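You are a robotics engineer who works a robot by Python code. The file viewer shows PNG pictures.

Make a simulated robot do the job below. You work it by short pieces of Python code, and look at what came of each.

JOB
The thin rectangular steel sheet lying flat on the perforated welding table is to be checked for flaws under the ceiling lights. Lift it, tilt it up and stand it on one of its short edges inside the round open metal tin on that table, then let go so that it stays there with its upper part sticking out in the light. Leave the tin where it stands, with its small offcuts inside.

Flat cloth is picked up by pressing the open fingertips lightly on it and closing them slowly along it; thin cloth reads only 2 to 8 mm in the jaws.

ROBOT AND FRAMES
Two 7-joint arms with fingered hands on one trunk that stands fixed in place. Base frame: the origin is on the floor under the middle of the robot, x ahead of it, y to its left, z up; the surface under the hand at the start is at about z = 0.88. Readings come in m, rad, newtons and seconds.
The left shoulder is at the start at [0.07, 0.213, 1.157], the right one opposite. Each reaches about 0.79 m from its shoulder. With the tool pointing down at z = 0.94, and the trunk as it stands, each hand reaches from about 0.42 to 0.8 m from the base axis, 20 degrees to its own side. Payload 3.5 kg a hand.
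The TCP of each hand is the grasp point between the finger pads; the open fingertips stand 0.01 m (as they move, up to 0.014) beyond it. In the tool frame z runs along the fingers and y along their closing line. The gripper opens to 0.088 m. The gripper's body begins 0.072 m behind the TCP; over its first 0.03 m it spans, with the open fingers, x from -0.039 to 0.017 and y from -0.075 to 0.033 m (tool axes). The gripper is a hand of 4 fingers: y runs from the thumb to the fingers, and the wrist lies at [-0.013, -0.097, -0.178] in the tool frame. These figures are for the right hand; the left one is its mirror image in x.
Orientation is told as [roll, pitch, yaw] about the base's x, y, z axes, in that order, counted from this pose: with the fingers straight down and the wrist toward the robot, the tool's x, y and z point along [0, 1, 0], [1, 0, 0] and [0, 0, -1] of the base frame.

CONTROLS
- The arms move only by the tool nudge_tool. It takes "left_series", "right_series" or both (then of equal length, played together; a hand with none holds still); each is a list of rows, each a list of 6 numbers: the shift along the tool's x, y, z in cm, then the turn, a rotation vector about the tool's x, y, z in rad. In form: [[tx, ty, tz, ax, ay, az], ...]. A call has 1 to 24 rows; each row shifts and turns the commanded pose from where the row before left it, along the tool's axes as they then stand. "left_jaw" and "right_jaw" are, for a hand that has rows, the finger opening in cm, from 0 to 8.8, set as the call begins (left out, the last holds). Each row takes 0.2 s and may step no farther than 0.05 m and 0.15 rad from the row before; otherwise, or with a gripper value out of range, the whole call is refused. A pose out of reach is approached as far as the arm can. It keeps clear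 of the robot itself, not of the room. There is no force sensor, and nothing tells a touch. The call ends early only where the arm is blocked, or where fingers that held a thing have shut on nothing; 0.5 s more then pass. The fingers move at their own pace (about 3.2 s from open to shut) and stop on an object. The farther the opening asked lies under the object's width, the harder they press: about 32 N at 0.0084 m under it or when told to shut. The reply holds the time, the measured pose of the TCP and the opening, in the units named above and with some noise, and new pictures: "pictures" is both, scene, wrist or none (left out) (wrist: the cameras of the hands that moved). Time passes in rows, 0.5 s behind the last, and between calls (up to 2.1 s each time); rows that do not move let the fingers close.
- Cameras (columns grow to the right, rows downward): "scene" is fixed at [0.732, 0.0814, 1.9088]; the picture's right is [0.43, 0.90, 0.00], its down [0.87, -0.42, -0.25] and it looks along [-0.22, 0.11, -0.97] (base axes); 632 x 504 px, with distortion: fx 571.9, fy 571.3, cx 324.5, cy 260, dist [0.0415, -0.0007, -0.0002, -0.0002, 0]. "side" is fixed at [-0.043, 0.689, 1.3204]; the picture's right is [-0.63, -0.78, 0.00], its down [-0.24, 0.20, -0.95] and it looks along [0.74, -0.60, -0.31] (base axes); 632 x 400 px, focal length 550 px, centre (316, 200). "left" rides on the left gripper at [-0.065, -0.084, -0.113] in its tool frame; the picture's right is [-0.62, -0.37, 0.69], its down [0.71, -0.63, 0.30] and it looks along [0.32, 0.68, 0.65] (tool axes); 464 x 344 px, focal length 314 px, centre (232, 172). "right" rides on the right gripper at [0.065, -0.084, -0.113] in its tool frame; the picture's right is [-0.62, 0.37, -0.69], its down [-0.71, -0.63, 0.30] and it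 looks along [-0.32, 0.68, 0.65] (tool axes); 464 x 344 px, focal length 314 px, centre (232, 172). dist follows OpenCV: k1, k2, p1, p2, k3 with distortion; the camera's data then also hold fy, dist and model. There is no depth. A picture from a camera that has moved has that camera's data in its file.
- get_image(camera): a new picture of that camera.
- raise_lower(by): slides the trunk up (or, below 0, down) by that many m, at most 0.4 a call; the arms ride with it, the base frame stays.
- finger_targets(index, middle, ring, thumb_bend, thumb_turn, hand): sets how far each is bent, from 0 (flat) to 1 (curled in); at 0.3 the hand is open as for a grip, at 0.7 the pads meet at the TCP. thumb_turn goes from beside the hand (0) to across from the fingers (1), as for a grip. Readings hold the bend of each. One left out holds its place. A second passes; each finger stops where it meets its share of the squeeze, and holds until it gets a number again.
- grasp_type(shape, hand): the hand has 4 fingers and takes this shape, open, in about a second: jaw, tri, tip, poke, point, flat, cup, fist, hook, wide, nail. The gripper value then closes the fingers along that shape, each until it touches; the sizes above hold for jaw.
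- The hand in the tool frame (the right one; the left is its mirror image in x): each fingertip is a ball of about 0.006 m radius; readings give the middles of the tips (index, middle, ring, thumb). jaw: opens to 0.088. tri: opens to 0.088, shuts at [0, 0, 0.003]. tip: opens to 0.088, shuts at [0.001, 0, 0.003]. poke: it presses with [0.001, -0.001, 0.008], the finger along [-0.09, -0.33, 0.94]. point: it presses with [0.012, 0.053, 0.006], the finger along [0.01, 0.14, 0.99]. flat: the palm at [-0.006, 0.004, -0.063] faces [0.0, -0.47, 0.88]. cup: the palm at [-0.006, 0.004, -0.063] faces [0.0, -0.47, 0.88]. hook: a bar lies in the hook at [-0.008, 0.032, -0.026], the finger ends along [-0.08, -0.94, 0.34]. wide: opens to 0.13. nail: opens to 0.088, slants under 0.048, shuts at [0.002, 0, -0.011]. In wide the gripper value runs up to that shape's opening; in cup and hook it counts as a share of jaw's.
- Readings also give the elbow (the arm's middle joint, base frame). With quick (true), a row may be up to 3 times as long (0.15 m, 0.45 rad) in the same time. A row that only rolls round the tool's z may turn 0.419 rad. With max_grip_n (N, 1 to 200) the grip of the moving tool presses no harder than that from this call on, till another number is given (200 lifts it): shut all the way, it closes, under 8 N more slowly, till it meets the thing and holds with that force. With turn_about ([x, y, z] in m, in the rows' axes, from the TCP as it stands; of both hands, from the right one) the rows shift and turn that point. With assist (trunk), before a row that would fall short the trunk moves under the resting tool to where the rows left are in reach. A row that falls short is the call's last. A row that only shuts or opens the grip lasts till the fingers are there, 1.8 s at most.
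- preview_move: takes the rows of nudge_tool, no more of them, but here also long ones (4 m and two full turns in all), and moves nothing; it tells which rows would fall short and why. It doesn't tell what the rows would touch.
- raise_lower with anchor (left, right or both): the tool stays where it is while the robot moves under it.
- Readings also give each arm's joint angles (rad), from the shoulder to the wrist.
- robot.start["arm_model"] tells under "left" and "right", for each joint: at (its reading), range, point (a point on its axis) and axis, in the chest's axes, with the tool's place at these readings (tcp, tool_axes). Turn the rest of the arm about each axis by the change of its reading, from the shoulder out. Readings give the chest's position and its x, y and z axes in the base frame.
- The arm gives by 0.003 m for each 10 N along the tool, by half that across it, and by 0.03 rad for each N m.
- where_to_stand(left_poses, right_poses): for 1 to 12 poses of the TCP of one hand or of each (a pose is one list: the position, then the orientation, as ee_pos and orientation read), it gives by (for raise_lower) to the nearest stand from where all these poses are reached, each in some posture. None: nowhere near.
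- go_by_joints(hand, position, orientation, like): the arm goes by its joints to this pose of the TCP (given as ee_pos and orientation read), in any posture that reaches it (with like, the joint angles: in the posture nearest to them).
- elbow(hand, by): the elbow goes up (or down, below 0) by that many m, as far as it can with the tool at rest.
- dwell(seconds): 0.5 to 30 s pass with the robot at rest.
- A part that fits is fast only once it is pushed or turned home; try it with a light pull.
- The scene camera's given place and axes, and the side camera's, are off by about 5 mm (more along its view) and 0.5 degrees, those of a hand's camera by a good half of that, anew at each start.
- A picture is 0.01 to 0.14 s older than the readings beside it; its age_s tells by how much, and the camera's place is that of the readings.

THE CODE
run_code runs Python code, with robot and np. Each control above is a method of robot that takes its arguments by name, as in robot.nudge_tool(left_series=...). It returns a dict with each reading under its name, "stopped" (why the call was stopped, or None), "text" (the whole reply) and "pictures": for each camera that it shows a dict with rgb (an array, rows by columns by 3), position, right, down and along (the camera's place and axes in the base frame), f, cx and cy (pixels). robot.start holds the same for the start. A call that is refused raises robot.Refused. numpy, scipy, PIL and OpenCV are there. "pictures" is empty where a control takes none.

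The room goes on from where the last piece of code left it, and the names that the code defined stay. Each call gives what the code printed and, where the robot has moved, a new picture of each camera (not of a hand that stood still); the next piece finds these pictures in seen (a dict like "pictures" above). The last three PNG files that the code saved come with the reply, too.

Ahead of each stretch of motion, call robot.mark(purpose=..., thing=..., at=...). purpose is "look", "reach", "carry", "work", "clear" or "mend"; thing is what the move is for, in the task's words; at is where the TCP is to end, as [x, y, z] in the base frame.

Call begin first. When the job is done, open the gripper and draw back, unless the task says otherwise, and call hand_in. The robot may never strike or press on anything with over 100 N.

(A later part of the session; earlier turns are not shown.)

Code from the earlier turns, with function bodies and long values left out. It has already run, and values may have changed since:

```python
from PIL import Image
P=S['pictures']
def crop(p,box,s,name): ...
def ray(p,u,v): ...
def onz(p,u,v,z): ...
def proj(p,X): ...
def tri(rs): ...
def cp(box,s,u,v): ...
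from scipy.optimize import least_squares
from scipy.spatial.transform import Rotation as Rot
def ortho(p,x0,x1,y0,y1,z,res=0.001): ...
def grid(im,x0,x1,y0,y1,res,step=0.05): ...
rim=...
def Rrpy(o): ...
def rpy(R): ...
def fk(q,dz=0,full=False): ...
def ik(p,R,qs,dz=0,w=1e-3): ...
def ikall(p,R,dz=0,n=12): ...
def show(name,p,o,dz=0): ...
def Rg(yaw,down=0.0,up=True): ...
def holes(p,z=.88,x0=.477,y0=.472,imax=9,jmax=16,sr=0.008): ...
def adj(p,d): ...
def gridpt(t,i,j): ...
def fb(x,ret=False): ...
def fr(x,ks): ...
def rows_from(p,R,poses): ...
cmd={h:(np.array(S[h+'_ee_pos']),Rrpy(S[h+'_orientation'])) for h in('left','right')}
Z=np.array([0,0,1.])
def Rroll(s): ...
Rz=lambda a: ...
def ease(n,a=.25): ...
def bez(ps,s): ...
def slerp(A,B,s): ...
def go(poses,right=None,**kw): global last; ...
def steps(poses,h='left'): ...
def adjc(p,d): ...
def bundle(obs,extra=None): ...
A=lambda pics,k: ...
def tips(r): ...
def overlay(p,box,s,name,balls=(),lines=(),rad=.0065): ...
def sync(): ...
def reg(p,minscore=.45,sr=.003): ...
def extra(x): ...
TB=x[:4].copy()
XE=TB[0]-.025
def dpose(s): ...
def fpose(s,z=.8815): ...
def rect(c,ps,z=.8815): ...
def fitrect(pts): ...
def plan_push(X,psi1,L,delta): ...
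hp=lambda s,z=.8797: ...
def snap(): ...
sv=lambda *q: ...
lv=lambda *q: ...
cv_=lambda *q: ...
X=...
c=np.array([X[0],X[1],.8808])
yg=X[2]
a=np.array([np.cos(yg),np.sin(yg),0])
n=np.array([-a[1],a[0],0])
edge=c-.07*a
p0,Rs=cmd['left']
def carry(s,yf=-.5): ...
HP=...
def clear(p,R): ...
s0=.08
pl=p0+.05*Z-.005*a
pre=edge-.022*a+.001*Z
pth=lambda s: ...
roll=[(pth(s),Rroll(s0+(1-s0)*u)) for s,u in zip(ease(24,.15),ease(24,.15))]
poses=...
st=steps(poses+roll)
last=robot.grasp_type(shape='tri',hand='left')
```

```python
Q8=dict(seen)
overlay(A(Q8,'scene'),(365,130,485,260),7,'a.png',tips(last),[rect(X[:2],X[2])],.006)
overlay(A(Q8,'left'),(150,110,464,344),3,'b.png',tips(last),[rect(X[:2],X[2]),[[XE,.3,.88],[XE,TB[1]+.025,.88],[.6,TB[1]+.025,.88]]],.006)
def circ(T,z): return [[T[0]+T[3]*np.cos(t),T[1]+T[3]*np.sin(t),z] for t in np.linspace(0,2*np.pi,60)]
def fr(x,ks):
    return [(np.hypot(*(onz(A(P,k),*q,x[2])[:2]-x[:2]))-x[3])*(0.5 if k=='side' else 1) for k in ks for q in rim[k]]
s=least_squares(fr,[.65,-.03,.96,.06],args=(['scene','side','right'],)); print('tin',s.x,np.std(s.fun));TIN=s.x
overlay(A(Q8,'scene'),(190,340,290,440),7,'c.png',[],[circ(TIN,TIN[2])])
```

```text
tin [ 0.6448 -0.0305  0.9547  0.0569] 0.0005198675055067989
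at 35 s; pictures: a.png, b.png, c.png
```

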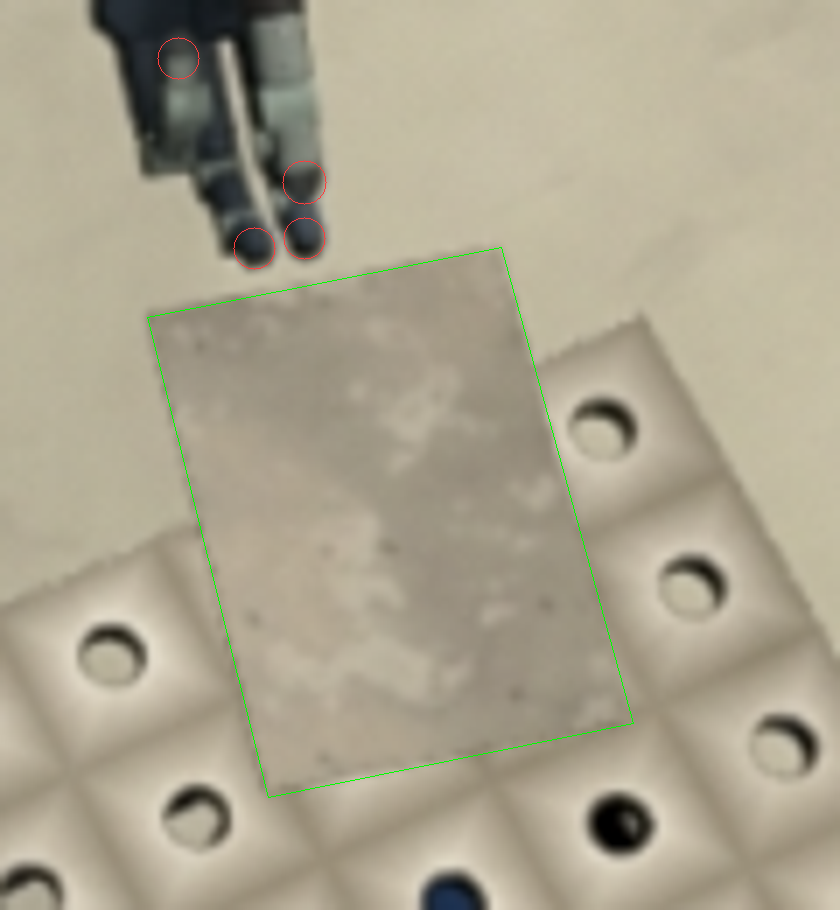

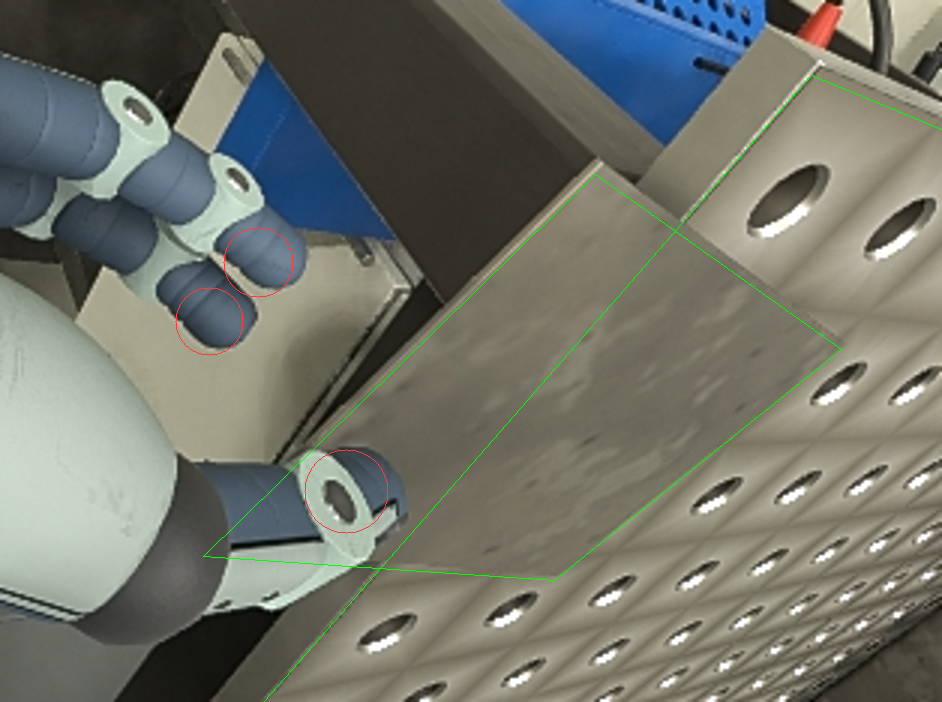

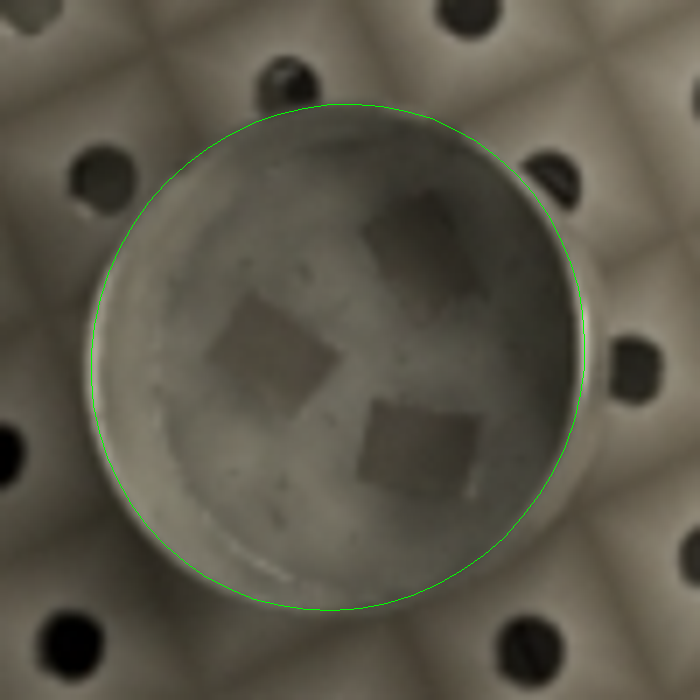

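```python
p0,Rs=cmd['left'];err=np.array(last['left_ee_pos'])-p0
pg=edge+.019*a+.0012*Z
poses=[(bez([p0,p0+.012*a+.004*n,pg-err],s),Rs) for s in ease(6)]
robot.mark(purpose='reach',thing='steel sheet',at=pg.tolist())
r=go(poses)
r=go([poses[-1]]*2,left_jaw=0)
print(tips(last))
```

```text
time_s: 36.3
left_ee_pos: [0.4223, 0.4205, 0.8827]
left_orientation: [-1.248, 1.56, 1.656]
left_finger_gap: 0.0288
left_shape: tri
left_bend: [0.56, 0.57, 0.95, 0.57, 1.0]
left_fingertips: [[-0.0064, 0.0211, 0.0027], [0.0081, 0.0205, 0.0029], [0.0211, -0.0058, -0.0459], [-0.0005, -0.0203, 0.0034]]
left_joint angles: [2.463, 1.037, -0.714, 2.079, -0.834, 0.201, 1.585]
left_elbow: [0.168, 0.4738, 1.2463]
right_ee_pos: [0.5135, -0.0093, 1.241]
right_orientation: [-0.001, 0.002, 0.001]
right_finger_gap: 0.0875
right_shape: jaw
right_bend: [0.3, 0.3, 0.3, 0.3, 0.97]
right_fingertips: [[0.0053, 0.0488, 0.0018], [-0.0091, 0.0504, 0.0027], [-0.0234, 0.0495, -0.0001], [0.0005, -0.0499, 0.0009]]
right_joint angles: [2.665, 0.014, 1.07, 1.299, 1.215, -0.56, -0.298]
right_elbow: [0.2183, -0.1917, 1.4124]
left joints allow a turn about the tool's z of: [0.698, -2.618]
trunk travel left (down, up): [-0.72, 0.12]
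chest position: [0.002, 0.0025, 1.1562]
chest axes: [[1.0, 0.0, -0.0025], [0.0, 1.0, -0.0018], [0.0025, 0.0018, 1.0]]
stopped None cmd [0.4245 0.4239 0.8812] err [-0.0022 -0.0034  0.0015] [0.0108 0.0009 0.0022]
time_s: 38.2
left_ee_pos: [0.422, 0.4202, 0.8826]
left_orientation: [-1.118, 1.558, 1.786]
left_finger_gap: 0.0
left_shape: tri
left_bend: [0.7, 0.71, 0.98, 0.73, 1.0]
left_fingertips: [[-0.0061, 0.0049, 0.0028], [0.0079, 0.0057, 0.0017], [0.0217, -0.0063, -0.049], [-0.0002, -0.0028, 0.0015]]
left_joint angles: [2.463, 1.035, -0.716, 2.079, -0.834, 0.201, 1.585]
left_elbow: [0.168, 0.4738, 1.2463]
right_ee_pos: [0.5134, -0.0095, 1.2411]
right_orientation: [-0.001, 0.001, 0.001]
right_finger_gap: 0.0875
right_shape: jaw
right_bend: [0.3, 0.3, 0.3, 0.3, 0.97]
right_fingertips: [[0.0053, 0.0488, 0.0018], [-0.0091, 0.0504, 0.0027], [-0.0234, 0.0495, -0.0001], [0.0005, -0.0499, 0.0009]]
right_joint angles: [2.665, 0.014, 1.07, 1.299, 1.215, -0.56, -0.298]
right_elbow: [0.2191, -0.1954, 1.4128]
left joints allow a turn about the tool's z of: [0.698, -2.618]
trunk travel left (down, up): [-0.72, 0.12]
chest position: [0.002, 0.0025, 1.1562]
chest axes: [[1.0, 0.0, -0.0024], [0.0, 1.0, -0.0018], [0.0024, 0.0018, 1.0]]
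stopped None cmd [0.4245 0.4239 0.8812] err [-0.0025 -0.0037  0.0014] [0.0125 0.0027 0.0022]
[[0.4261 0.4255 0.8778]
 [0.4218 0.4122 0.8768]
 [0.3693 0.4106 0.8889]
 [0.4235 0.42   0.8854]]
at 38 s; pictures: scene, left, side
```

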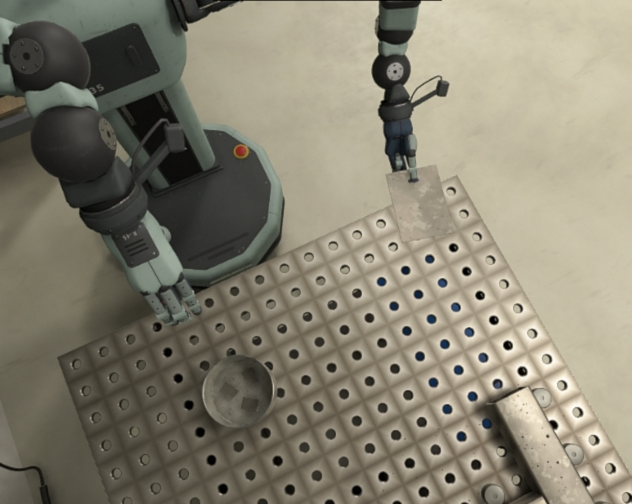

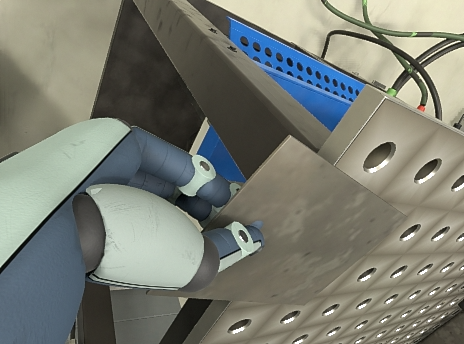

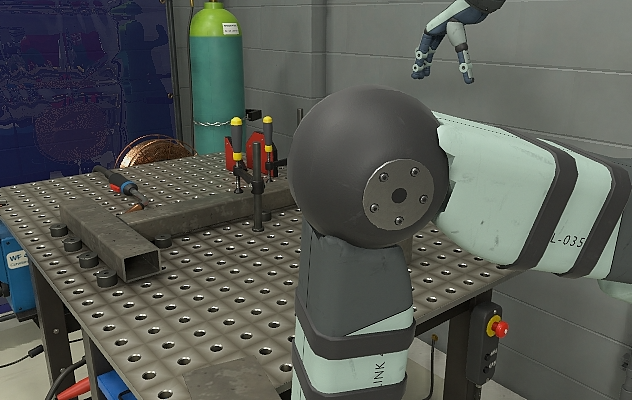

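```python
Q9=snap();r9=last
crop(Q9['left'],(150,120,330,300),5.5,'a.png')
overlay(A(Q9,'scene'),(365,130,485,260),7,'b.png',tips(last),[rect(X[:2],X[2])],.006)
```

```text
at 38 s; pictures: a.png, b.png
```

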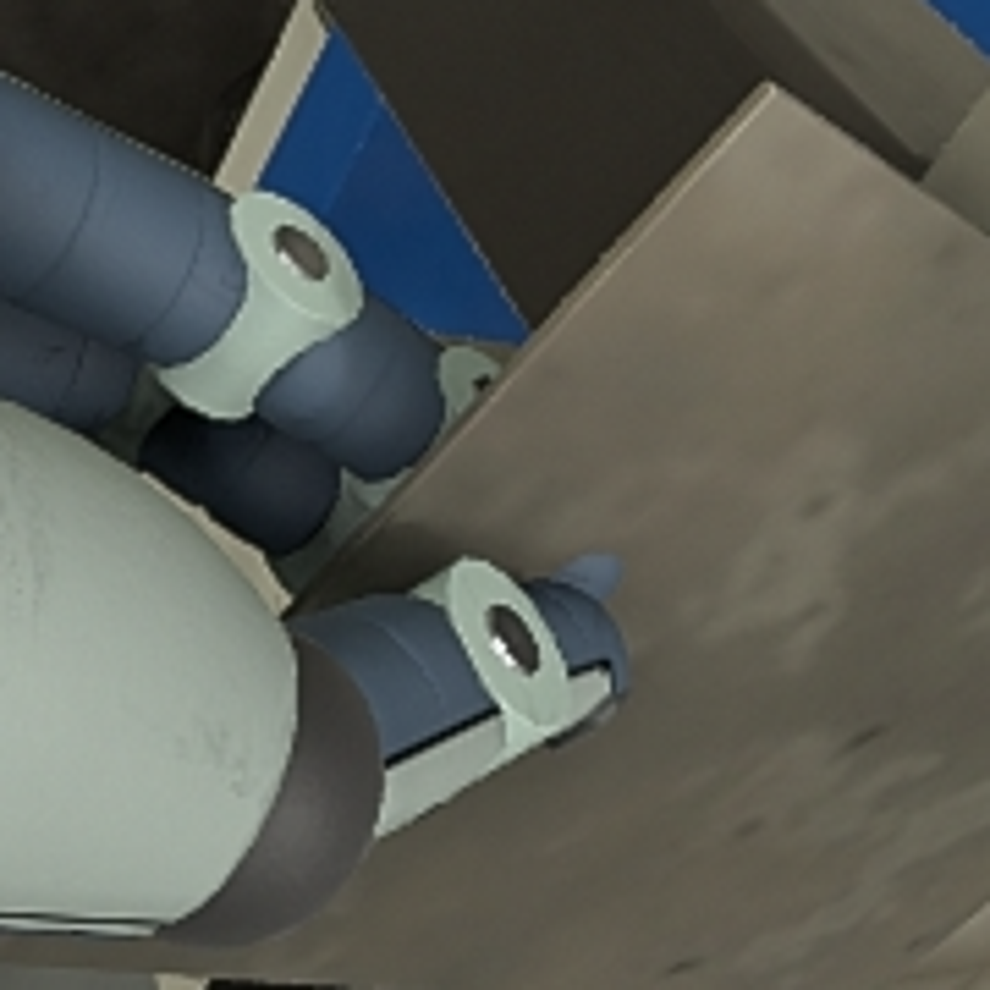

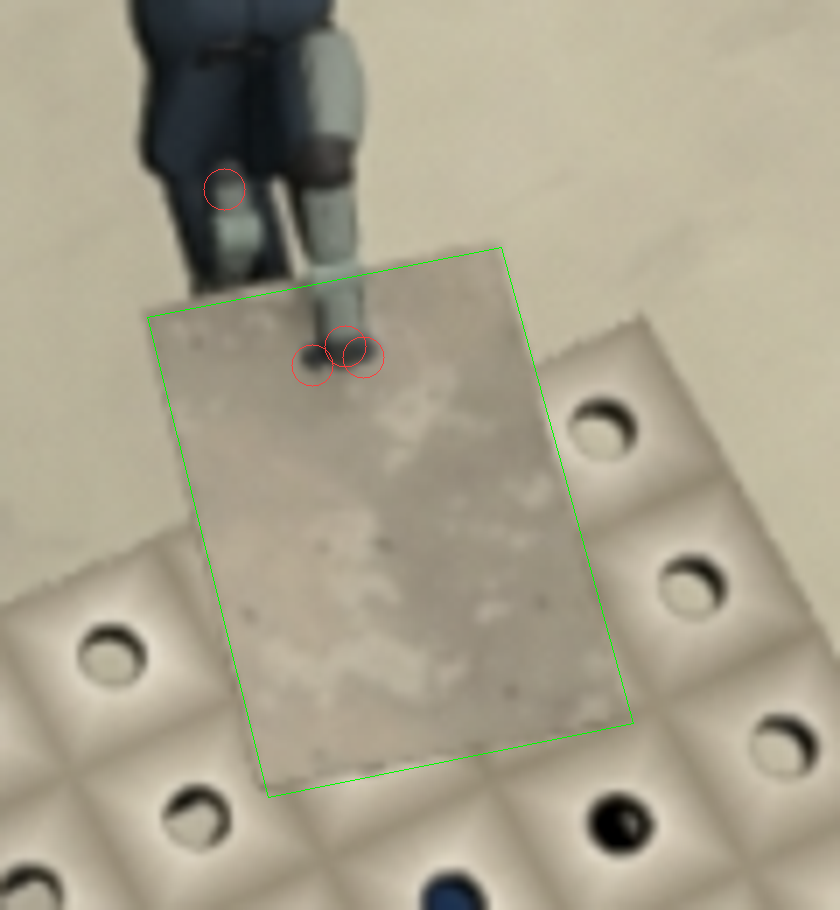

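```python
p0,Rs=cmd['left'];Lg=.121;F0=p0+Lg*a
def tilt(s):
    th=.9*np.clip((s-.06)/.94,0,1);ph=-.35*s*s;R=Rg(yg+ph,th)
    F=F0+Z*(.008*min(1,s/.12)+.017*s*s)+np.array([.005,-.025,0])*s*s
    return F-Lg*R[:,2],R
p1,R1=tilt(1);yf=-.6
def carry(s):
    th=.9+(np.pi/2-.9)*np.sin(np.pi/2*min(1,s/.55));ph=-.35+(yf-yg-np.pi+.35)*min(1,s/.97)
    return bez([p1,p1+[.015,-.06,.07],[.53,.2,1.12],[.60,.04,1.11],[.6448,-.0305,1.10]],s),Rg(yg+ph,th)
poses=[tilt(s) for s in(.25,.5,.75,1)]+[carry(s) for s in np.linspace(0,1,11)[1:]]+[(np.array([.644,-.03,1.0]),carry(1)[1])]
rr=[[0]*6 for _ in poses]
for i in range(4,9): rr[i]=[-5,-1,0,0,0,0]
t=robot.preview_move(left_series=rows_from(*cmd['left'],poses),right_series=rr)['text'];print(t)
assert t.startswith('every row')
poses=[tilt(s) for s in ease(13,.2)];print(steps(poses))
robot.mark(purpose='carry',thing='steel sheet',at=p1.tolist())
r=go(poses)
```

```text
left hand would fall short: row 7 (row 7: the arm would meet the robot's body; short by 0.016 m and 0.105 rad; another posture of the arm reaches the last pose; with assist the robot looks for a place from which the rows are in reach)
left fingertips at the last pose, as now bent (base frame): [[0.643, -0.041, 0.995], [0.651, -0.029, 0.996], [0.649, -0.013, 1.048], [0.64, -0.031, 0.997]]
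right fingertips at the last pose, as now bent (base frame): [[0.511, -0.255, 1.24], [0.512, -0.269, 1.239], [0.512, -0.283, 1.242], [0.412, -0.26, 1.24]]
Traceback (most recent call last):
  File "code36", line 15, in <module>
    assert t.startswith('every row')
           ~~~~~~~~~~~~^^^^^^^^^^^^^
AssertionError
at 38 s; pictures: scene, side
```

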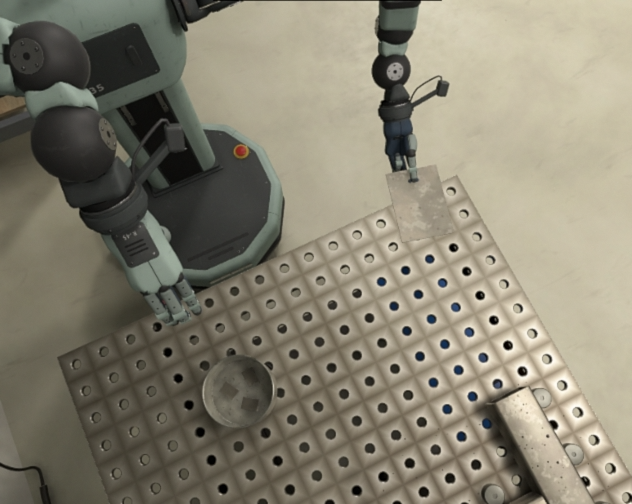

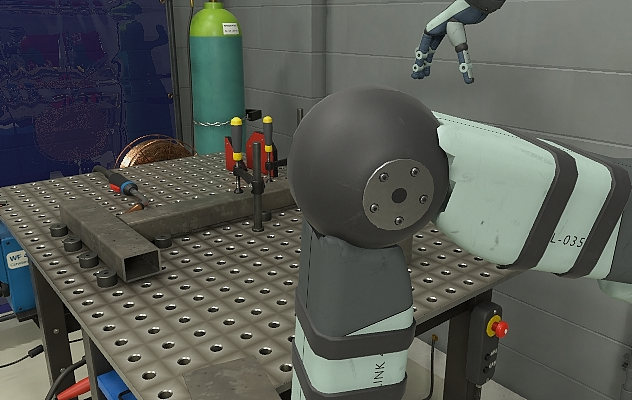

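```python
TH1,PH1=.85,-.5
def tilt(s):
    th=TH1*np.clip((s-.06)/.94,0,1);ph=PH1*s*s;R=Rg(yg+ph,th)
    F=F0+Z*(.008*min(1,s/.12)+.017*s*s)+np.array([-.005,-.04,0])*s*s
    return F-Lg*R[:,2],R
p1,R1=tilt(1);yf=-.6
def carry(s):
    th=TH1+(np.pi/2-TH1)*min(1,s/.7);ph=PH1+(yf-yg-np.pi-PH1)*s
    return bez([p1,p1+[.015,-.06,.06],[.53,.2,1.11],[.60,.04,1.11],[.6448,-.0305,1.10]],s),Rg(yg+ph,th)
poses=[tilt(s) for s in(.25,.5,.75,1)]+[carry(s) for s in np.linspace(0,1,17)[1:]]+[(np.array([.644,-.03,1.0]),carry(1)[1])]
rr=[[0]*6 for _ in poses]
for i in range(4,14): rr[i]=[-2.5,-.5,0,0,0,0]
t=robot.preview_move(left_series=rows_from(*cmd['left'],poses),right_series=rr)['text'];print(t)
assert t.startswith('every row')
poses=[tilt(s) for s in ease(13,.2)];print(steps(poses))
robot.mark(purpose='carry',thing='steel sheet',at=p1.tolist())
r=go(poses)
```

```text
left hand would fall short: row 11 (row 11: the arm would meet the robot's body; short by 0.024 m and 0.14 rad; another posture of the arm reaches the last pose; with assist the robot looks for a place from which the rows are in reach)
left fingertips at the last pose, as now bent (base frame): [[0.643, -0.041, 0.995], [0.651, -0.029, 0.996], [0.649, -0.012, 1.048], [0.64, -0.031, 0.997]]
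right fingertips at the last pose, as now bent (base frame): [[0.511, -0.255, 1.24], [0.512, -0.269, 1.239], [0.512, -0.283, 1.242], [0.412, -0.26, 1.24]]
Traceback (most recent call last):
  File "code37", line 15, in <module>
    assert t.startswith('every row')
           ~~~~~~~~~~~~^^^^^^^^^^^^^
AssertionError
at 38 s; pictures: scene, side
```

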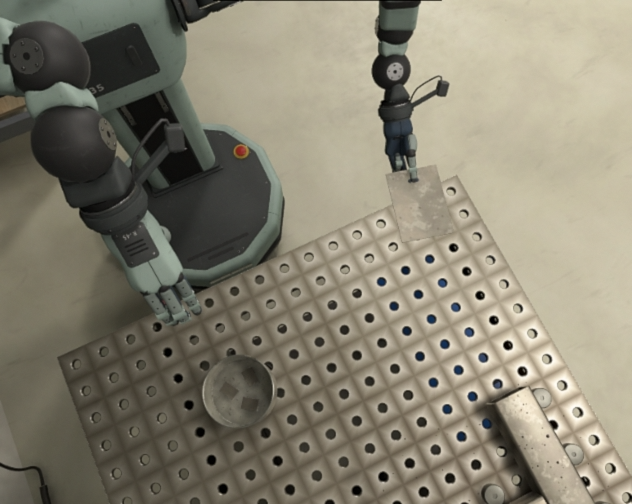

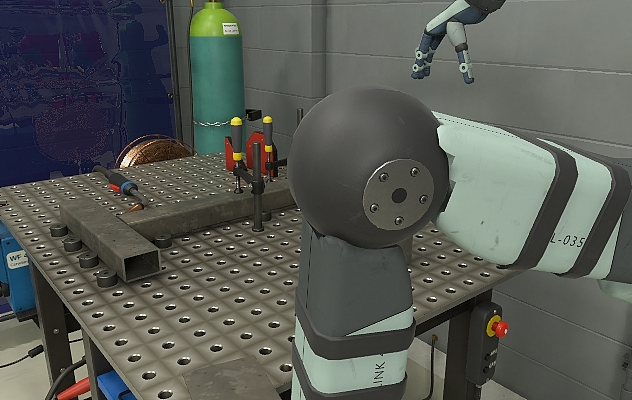

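```python
def mk(y1,y2,z2,e,x2=.53):
    def carry(s):
        th=TH1+(np.pi/2-TH1)*min(1,s/.7);u=min(1,s/e);ph=PH1+(yf-yg-np.pi-PH1)*(u+.3*u*(1-u))
        return bez([p1,p1+[.015,y1,.05],[x2,y2,z2],[.60,.08,1.11],[.6448,-.0305,1.10]],s),Rg(yg+ph,th)
    return carry
for par in [(-.03,.36,1.09,1),(-.03,.30,1.08,1),(-.02,.40,1.09,.9),(-.04,.30,1.08,1,.57)]:
    carry=mk(*par)
    poses=[tilt(s) for s in(.25,.5,.75,1)]+[carry(s) for s in np.linspace(0,1,17)[1:]]+[(np.array([.644,-.03,1.0]),carry(1)[1])]
    t=robot.preview_move(left_series=rows_from(*cmd['left'],poses),right_series=rr)['text'];print(par,t.split('\n')[0])
```

```text
(-0.03, 0.36, 1.09, 1) every row is in reach
(-0.03, 0.3, 1.08, 1) every row is in reach
(-0.02, 0.4, 1.09, 0.9) every row is in reach
(-0.04, 0.3, 1.08, 1, 0.57) every row is in reach
at 38 s; pictures: scene, side
```

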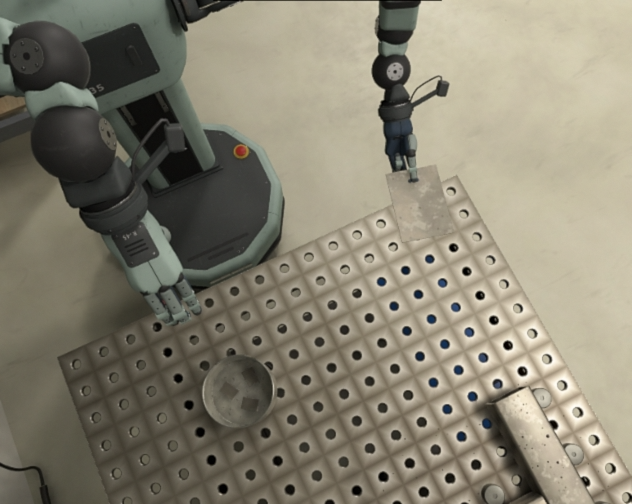

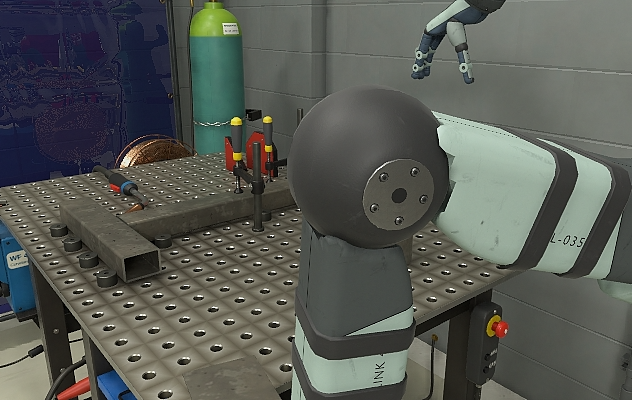

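```python
carry=mk(-.03,.34,1.08,1,.55)
poses=[tilt(s) for s in ease(13,.2)];print(steps(poses))
robot.mark(purpose='carry',thing='steel sheet',at=p1.tolist())
r=go(poses)
```

```text
(np.float64(1.4210153390175577), np.float64(0.11534284282233175))
time_s: 41.2
left_ee_pos: [0.4768, 0.4057, 0.9975]
left_orientation: [0.0, 0.717, 2.398]
left_finger_gap: 0.0
left_shape: tri
left_bend: [0.7, 0.71, 1.0, 0.73, 1.0]
left_fingertips: [[-0.006, 0.0055, 0.0031], [0.0072, 0.0052, 0.0018], [0.0209, -0.0041, -0.0564], [-0.0003, -0.0025, 0.0015]]
left_joint angles: [2.515, 0.159, -0.667, 1.738, -0.461, -0.737, 2.089]
left_elbow: [0.257, 0.2761, 1.3754]
right_ee_pos: [0.5133, -0.0091, 1.2411]
right_orientation: [-0.001, 0.001, 0.001]
right_finger_gap: 0.0875
right_shape: jaw
right_bend: [0.3, 0.3, 0.3, 0.3, 0.97]
right_fingertips: [[0.0053, 0.0488, 0.0018], [-0.0091, 0.0504, 0.0027], [-0.0234, 0.0495, -0.0001], [0.0005, -0.0499, 0.0009]]
right_joint angles: [2.667, 0.012, 1.072, 1.299, 1.216, -0.56, -0.297]
right_elbow: [0.215, -0.1909, 1.4143]
left joints allow a turn about the tool's z of: [5.061, -2.094]
trunk travel left (down, up): [-0.72, 0.12]
chest position: [0.0038, 0.0016, 1.156]
chest axes: [[1.0, 0.0, -0.0031], [0.0, 1.0, -0.0014], [0.0031, 0.0014, 1.0]]
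stopped None cmd [0.4781 0.409  0.9971] err [-0.0013 -0.0033  0.0004] [ 0.0026  0.0028 -0.0038]
at 41 s; pictures: scene, left, side
```

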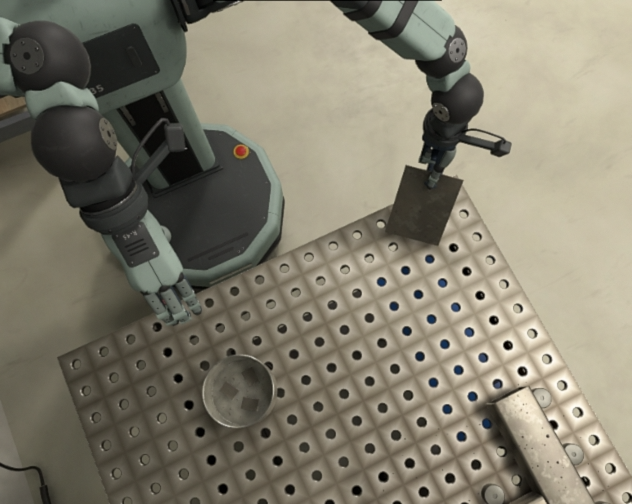

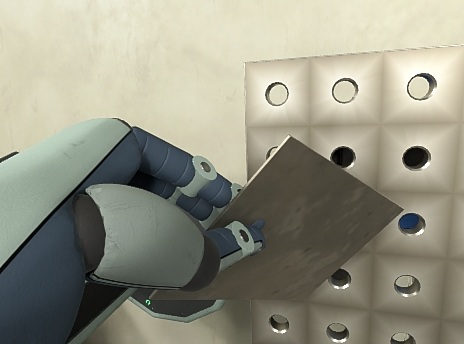

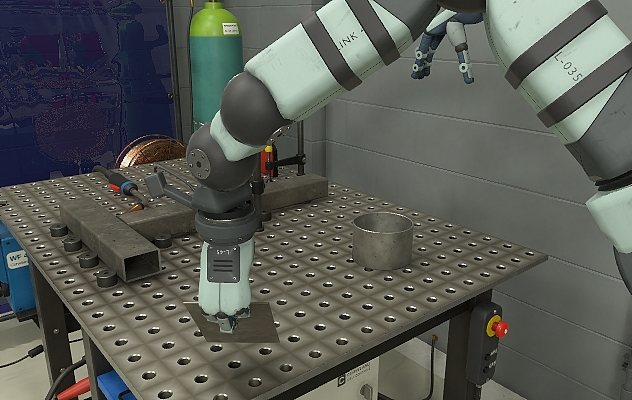

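```python
Q10=snap();r10=last
crop(Q10['left'],(120,120,420,320),3.4,'a.png')
crop(Q10['scene'],(375,150,485,260),8,'b.png')
crop(Q10['side'],(170,280,300,360),7.5,'c.png')
```

```text
at 41 s; pictures: a.png, b.png, c.png
```

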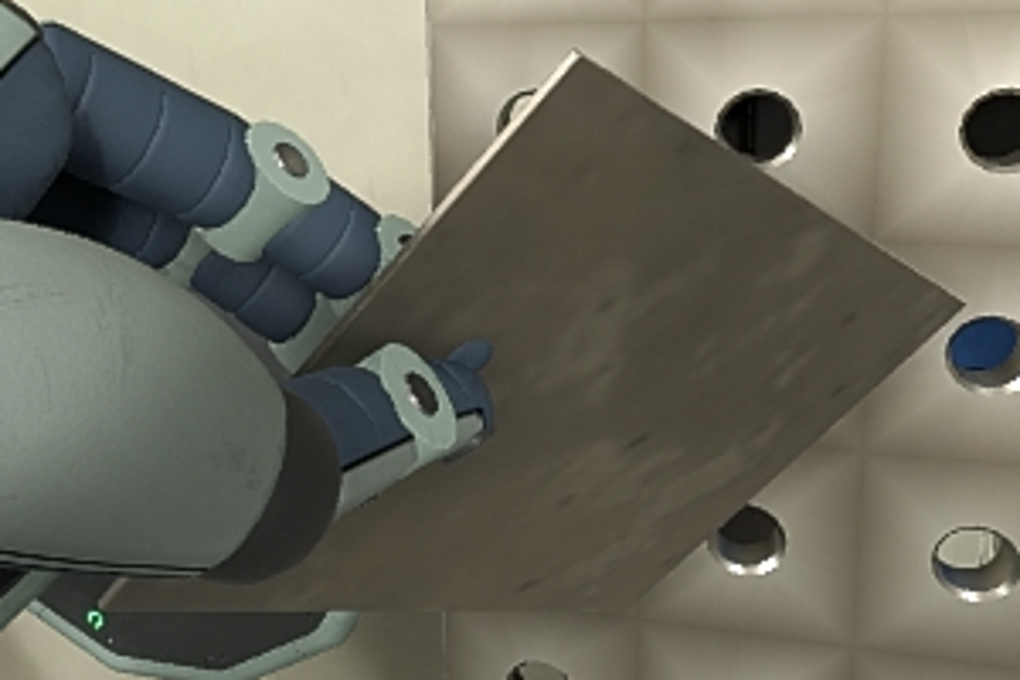

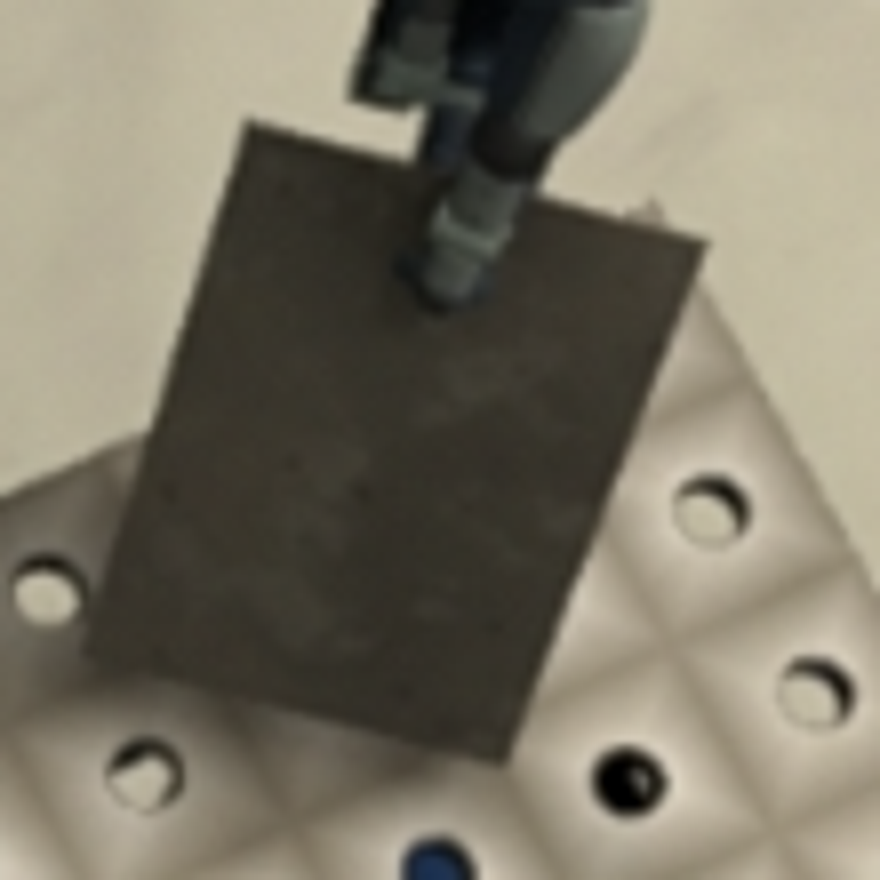

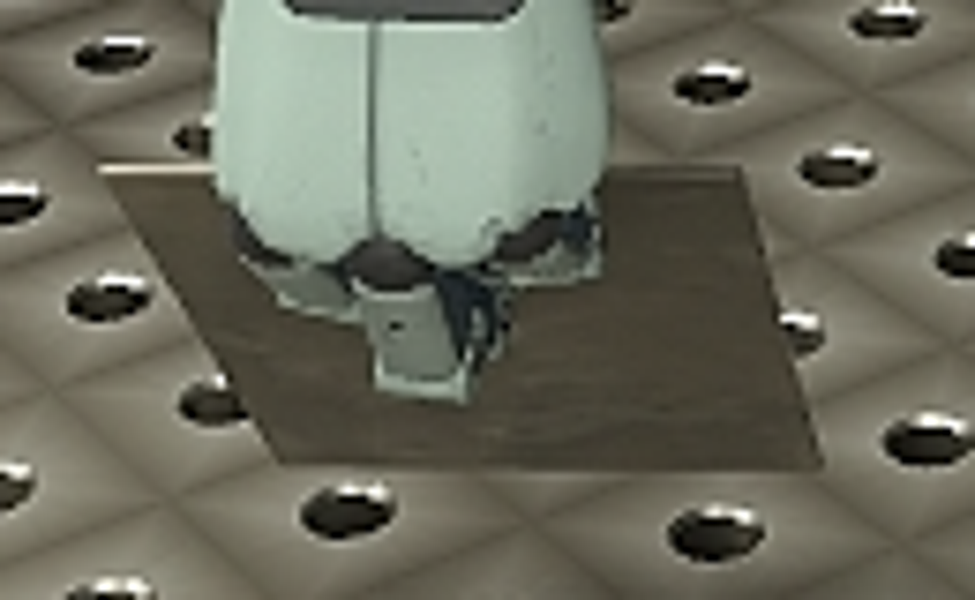

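```python
SCN=np.array([[-.05,0,-.019],[-.05,0,.121],[.05,0,.121],[.05,0,-.019]])
def inhand(r,ob,x0=np.zeros(6)):
    p=np.array(r['left_ee_pos']);R=Rrpy(r['left_orientation'])
    def W(x): return p+(Rot.from_rotvec(x[3:]).apply(SCN)+x[:3])@R.T
    def f(x): return np.concatenate([(proj(cam,W(x)[k])[0]-uv)*w for cam,k,uv,w in ob])
    s=least_squares(f,x0,x_scale=.01);print('in hand',s.x,'res',np.round(s.fun,1));return s.x,W(s.x)
ob=[(A(Q10,'left'),k,cp((120,120),3.4,*q),.4) for k,q in enumerate([(578,52),(965,304),(630,612),(98,608)])]
ob+=[(A(Q10,'scene'),k,cp((375,150),8,*q),1) for k,q in enumerate([(711,241),(506,767),(82,657),(245,118)])]
ob+=[(A(Q10,'side'),k,cp((170,280),7.5,*q),1) for k,q in enumerate([(98,169),(280,461),(823,467),(742,173)])]
XH,W=inhand(r10,ob);print(W)
yf=-.92
def carry(s):
    th=TH1+(np.pi/2-TH1)*min(1,s/.7);ph=PH1+(yf-yg-np.pi-PH1)*(s+.3*s*(1-s))
    return bez([p1,p1+[.015,-.03,.05],[.55,.34,1.08],[.60,.08,1.115],[.6448,-.029,1.098]],s),Rg(yg+ph,th)
pr,Rr=cmd['right']
sv_=ease(32,.18);pl_=[carry(s) for s in sv_]
pr_=[(pr+np.array([-.05,-.26,0])*s,Rr) for s in np.r_[ease(16),np.ones(16)]]
print(steps(pl_),steps(pr_,'right'))
idx=list(range(1,32,2))
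t=robot.preview_move(left_series=rows_from(*cmd['left'],[pl_[i] for i in idx]+[(np.array([.644,-.03,1.0]),carry(1)[1])]),right_series=rows_from(pr,Rr,[pr_[i] for i in idx]+[pr_[-1]]))['text'];print(t)
```

```text
in hand [ 0.0014  0.0022 -0.0024 -0.0329 -0.0062 -0.0314] res [-0.2  0.8 -0.   0.5 -0.6  0.1 -0.1  0.4  0.1 -0.3  0.4  0.5  0.  -0.   0.1  0.  -0.4  0.4 -0.3  0.3 -0.2 -0.  -0.5  0.2]
[[0.4974 0.4526 1.0119]
 [0.5631 0.3933 0.9034]
 [0.4974 0.3179 0.9049]
 [0.4318 0.3772 1.0134]]
(np.float64(2.577926629384462), np.float64(0.1590008315498798)) (np.float64(2.2063670491456238), np.float64(0.0))
every row is in reach
left fingertips at the last pose, as now bent (base frame): [[0.64, -0.041, 0.995], [0.651, -0.033, 0.995], [0.656, -0.018, 1.054], [0.64, -0.031, 0.996]]
right fingertips at the last pose, as now bent (base frame): [[0.51, -0.265, 1.239], [0.512, -0.279, 1.238], [0.512, -0.293, 1.241], [0.411, -0.27, 1.24]]
at 41 s; pictures: scene, side
```

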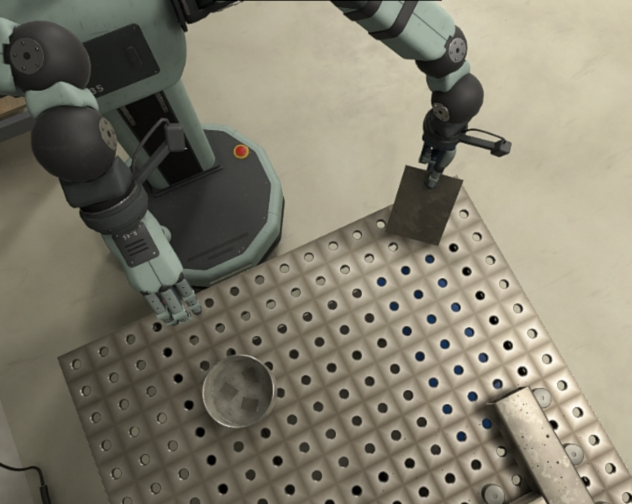

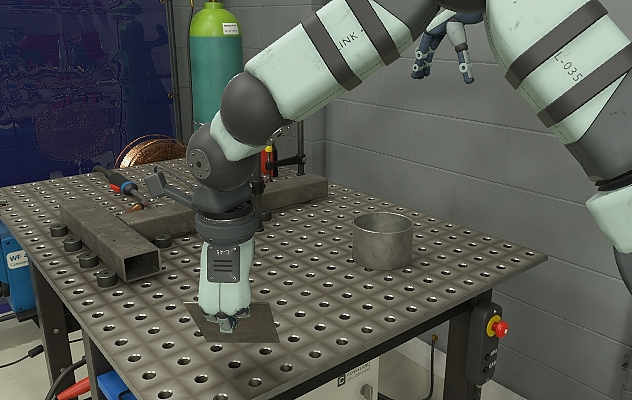

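```python
sg=np.linspace(0,1,401);Rs_=[carry(s)[1] for s in sg]
arc=np.r_[0,np.cumsum([Rot.from_matrix(A_.T@B_).magnitude() for A_,B_ in zip(Rs_,Rs_[1:])])]
sm=.7;am=np.interp(sm,sg,arc)
part1=[carry(np.interp(am*e,arc,sg)) for e in ease(24,.15)]
part2=[carry(sm+(1-sm)*e) for e in ease(12,.25)]
SH=Rot.from_rotvec(XH[3:]).apply(SCN)+XH[:3]
for p,R in (part1+part2)[::3]:
    W=p+SH@R.T;print(round(W[:,2].min(),3),round(np.linalg.norm(W[1:3,:2]-TIN[:2],axis=1).min(),3),end=' | ')
pr_=[(pr+np.array([-.05,-.26,0])*s,Rr) for s in np.r_[ease(16),np.ones(8)]]
st=steps(part1+part2);print(st);assert st[1]<.15
robot.mark(purpose='carry',thing='steel sheet',at=part2[-1][0].tolist())
r=go(part1,right=pr_)
assert r['stopped'] is None and np.linalg.norm(np.array(r['left_ee_pos'])-cmd['left'][0])<.01
r=go(part2)
```

```text
0.904 0.38 | 0.911 0.385 | 0.922 0.381 | 0.933 0.354 | 0.944 0.322 | 0.955 0.28 | 0.966 0.221 | 0.975 0.155 | 0.977 0.136 | 0.981 0.091 | 0.983 0.048 | 0.981 0.045 | (np.float64(2.467388795927785), np.float64(0.12922049901002347))
time_s: 48.3
left_ee_pos: [0.5873, 0.1439, 1.0946]
left_orientation: [0.006, 0.001, -0.134]
left_finger_gap: 0.0
left_shape: tri
left_bend: [0.7, 0.71, 1.0, 0.73, 1.0]
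left_fingertips: [[-0.006, 0.0055, 0.0031], [0.0072, 0.0052, 0.0018], [0.0209, -0.0041, -0.0564], [-0.0006, -0.0022, 0.0014]]
left_joint angles: [2.686, -0.124, -0.01, 1.674, -0.148, -0.353, 0.047]
left_elbow: [0.2241, 0.1766, 1.4048]
right_ee_pos: [0.4616, -0.2704, 1.242]
right_orientation: [0.001, 0.002, 0.001]
right_finger_gap: 0.0875
right_shape: jaw
right_bend: [0.3, 0.3, 0.3, 0.3, 0.97]
right_fingertips: [[0.0053, 0.0488, 0.0018], [-0.0091, 0.0504, 0.0027], [-0.0234, 0.0495, -0.0001], [0.0005, -0.0499, 0.0009]]
right_joint angles: [2.934, 0.726, 0.862, 1.733, 1.3, -0.475, -0.688]
right_elbow: [0.135, -0.3918, 1.3814]
left joints allow a turn about the tool's z of: [1.396, -0.524]
right joints allow a turn about the tool's z of: [1.571, -2.094]
trunk travel left (down, up): [-0.72, 0.12]
chest position: [0.0023, -0.0021, 1.1544]
chest axes: [[1.0, 0.0, -0.003], [0.0, 1.0, 0.0006], [0.003, -0.0006, 1.0]]
stopped None cmd [0.5885 0.1479 1.0956] err [-0.0012 -0.004  -0.001 ] [ 0.0061  0.0002 -0.0013]
time_s: 51.2
left_ee_pos: [0.6432, -0.0321, 1.096]
left_orientation: [0.003, 0.006, -0.916]
left_finger_gap: 0.0
left_shape: tri
left_bend: [0.71, 0.71, 1.0, 0.73, 1.0]
left_fingertips: [[-0.0069, 0.0038, 0.0033], [0.0072, 0.0052, 0.0018], [0.0209, -0.0041, -0.0564], [-0.0006, -0.0022, 0.0014]]
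left_joint angles: [2.201, -0.168, 0.209, 0.826, -0.449, -0.792, -0.265]
left_elbow: [0.3217, 0.1589, 1.305]
right_ee_pos: [0.4615, -0.2707, 1.2416]
right_orientation: [0.001, 0.002, 0.001]
right_finger_gap: 0.0875
right_shape: jaw
right_bend: [0.3, 0.3, 0.3, 0.3, 0.97]
right_fingertips: [[0.0053, 0.0488, 0.0018], [-0.0091, 0.0504, 0.0027], [-0.0234, 0.0495, -0.0001], [0.0005, -0.0499, 0.0009]]
right_joint angles: [2.936, 0.728, 0.862, 1.737, 1.3, -0.475, -0.686]
right_elbow: [0.1354, -0.3924, 1.3802]
left joints allow a turn about the tool's z of: [0.349, -0.349]
trunk travel left (down, up): [-0.72, 0.12]
chest position: [0.0035, -0.0019, 1.157]
chest axes: [[1.0, 0.0, -0.0035], [0.0, 1.0, 0.0012], [0.0035, -0.0012, 1.0]]
stopped None cmd [ 0.6448 -0.029   1.098 ] err [-0.0016 -0.0031 -0.002 ] [0.0066 0.0013 0.004 ]
at 51 s; pictures: scene, right, left, side
```

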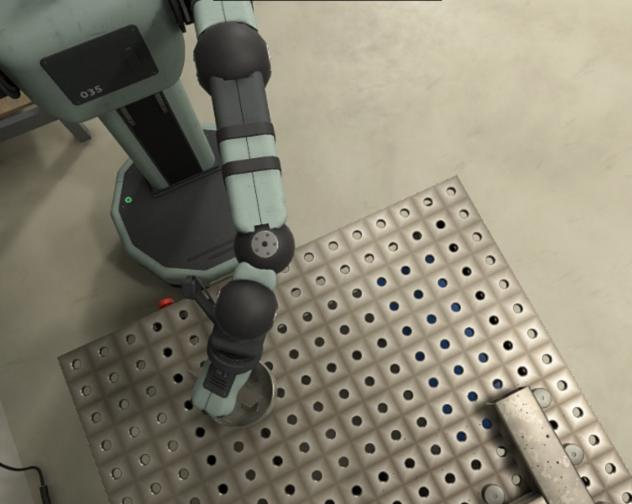

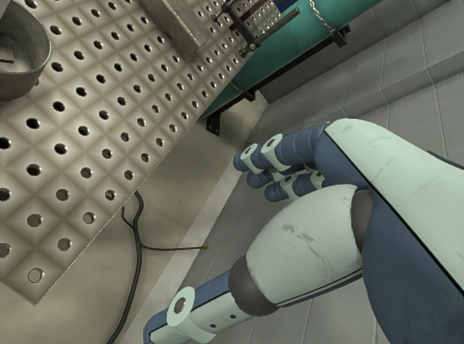

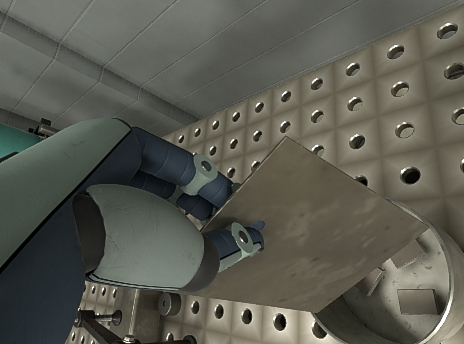

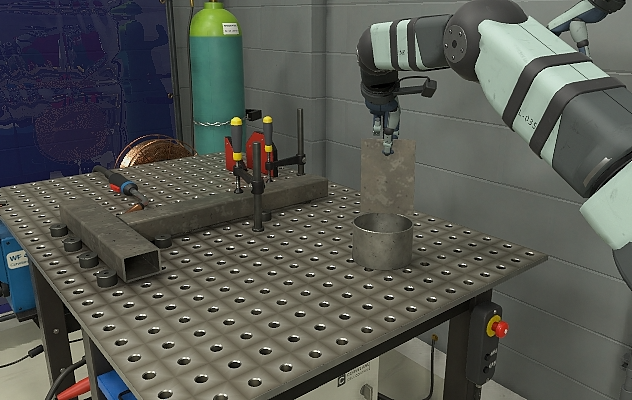

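```python
Q11=snap();r11=last
crop(Q11['left'],(130,120,464,344),3,'a.png')
overlay(A(Q11,'scene'),(175,340,290,450),8,'b.png',[],[circ(TIN,TIN[2])])
crop(Q11['side'],(335,125,435,275),6.5,'c.png')
```

```text
at 51 s; pictures: a.png, b.png, c.png
```

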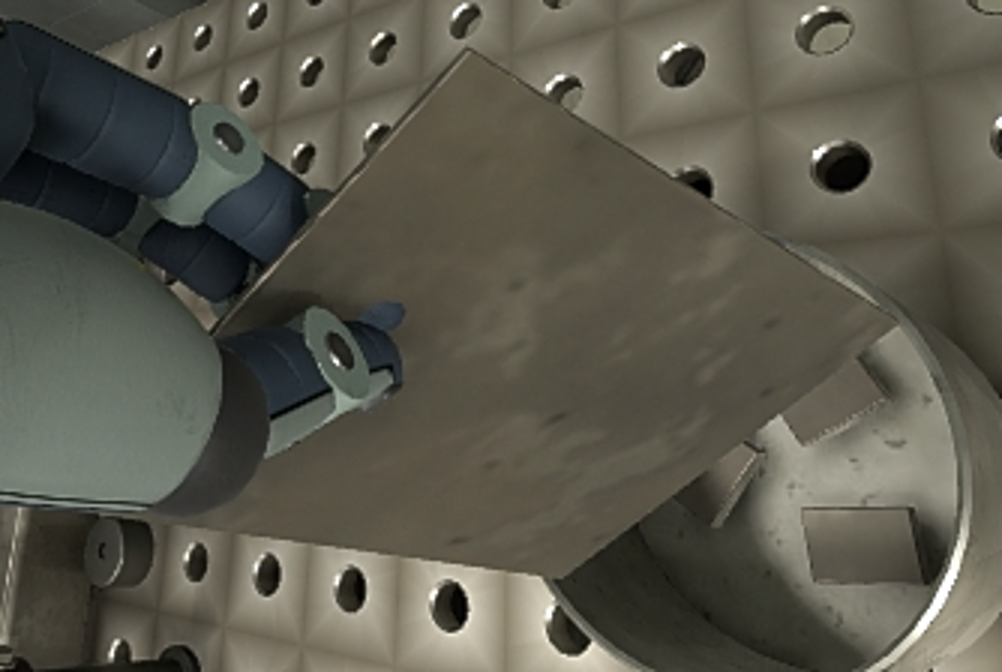

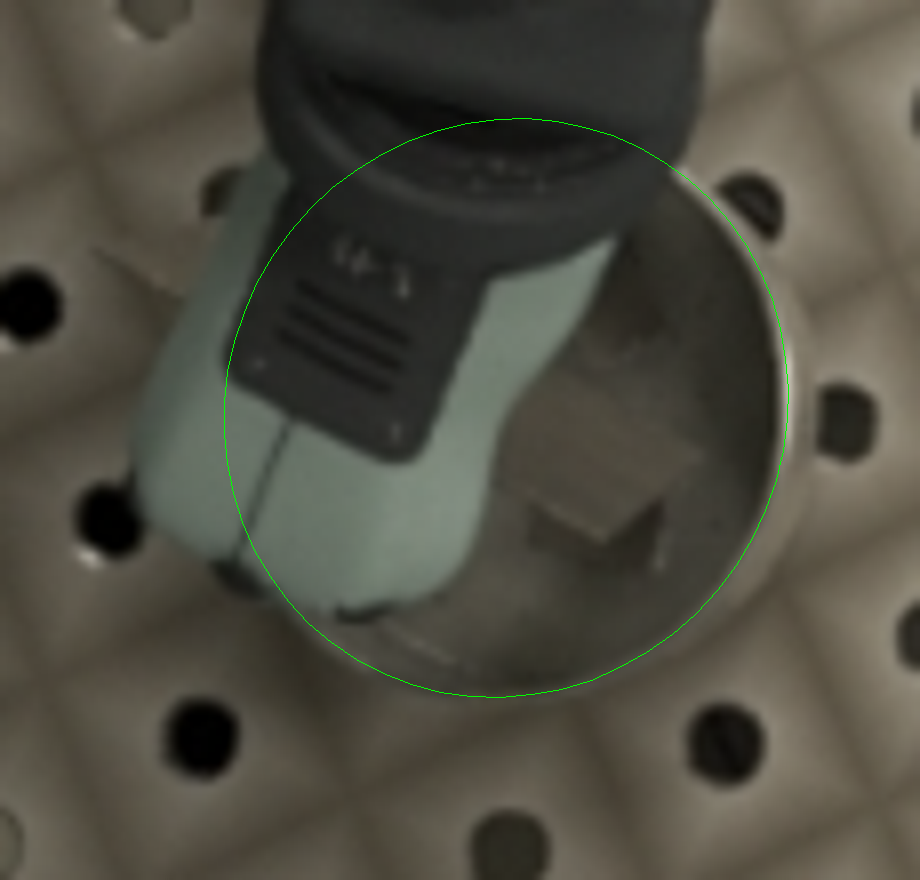

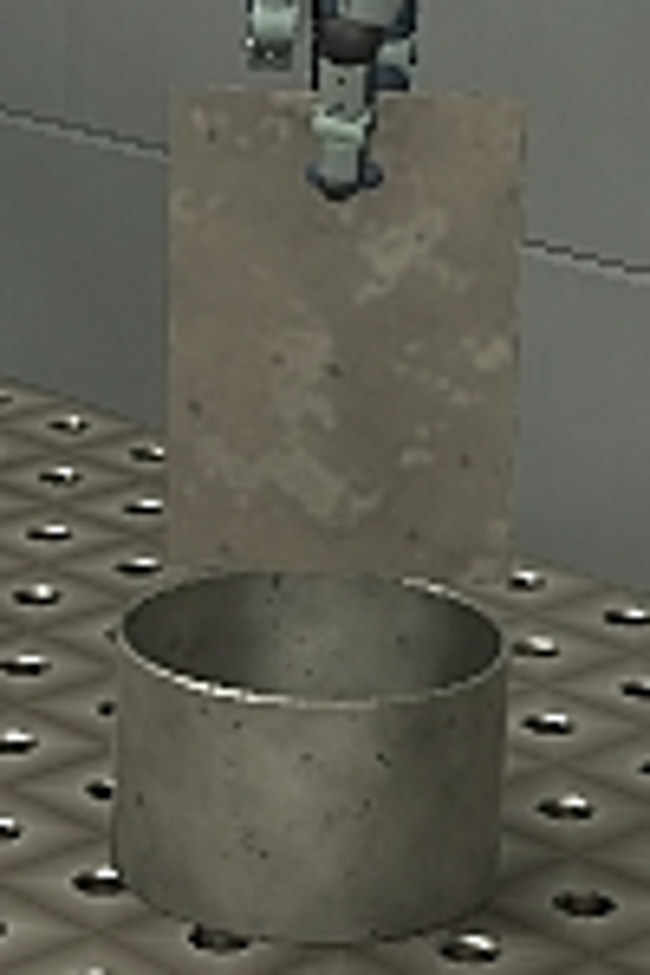

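```python
L11,h=reg(A(Q11,'left'),minscore=.4,sr=.004)
ob=[(L11,k,cp((130,120),3,*q),.4) for k,q in enumerate([(468,48),(899,322),(558,579)])]
ob+=[(A(Q11,'scene'),k,cp((175,340),8,*q),1) for k,q in [(0,(90,247)),(2,(706,455)),(3,(606,540))]]
ob+=[(A(Q11,'side'),k,cp((335,125),6.5,*q),1) for k,q in [(0,(526,100)),(1,(512,585)),(3,(170,88))]]
XH,W=inhand(r11,ob);print(W,W[1:3].mean(0),W[[0,3]].mean(0))
overlay(L11,(280,170,464,344),5.4,'a.png',[],[circ(TIN,TIN[2]),np.r_[W,W[:1]],circ(TIN-[0,0,0,.0008],.882)])
overlay(A(Q11,'side'),(335,125,435,275),6.5,'b.png',[],[circ(TIN,TIN[2]),np.r_[W,W[:1]]])
b=(0.58,0.72,-0.10,0.04)
Image.fromarray(np.hstack([grid(ortho(p_,*b,.884,.00025),*b,0.00025,.02) for p_ in(A(Q8,'scene'),L11)])).save('c.png')
```

```text
reg 16 [ 0.0004 -0.0016  0.002  -0.0015  0.0006  0.0008] 0.17402061834987373
in hand [-0.0007  0.0013 -0.0012  0.1009 -0.0367  0.0321] res [-0.   0.2 -0.  -0.1  0.4 -0.1 -0.2 -0.   0.1  0.1 -0.5 -0.2 -0.3 -0.6 -0.5  0.2 -0.1  0.2]
[[ 0.6047 -0.064   1.1178]
 [ 0.592  -0.0549  0.9787]
 [ 0.673   0.0036  0.9751]
 [ 0.6857 -0.0056  1.1143]] [ 0.6325 -0.0256  0.9769] [ 0.6452 -0.0348  1.116 ]
at 51 s; pictures: a.png, b.png, c.png
```

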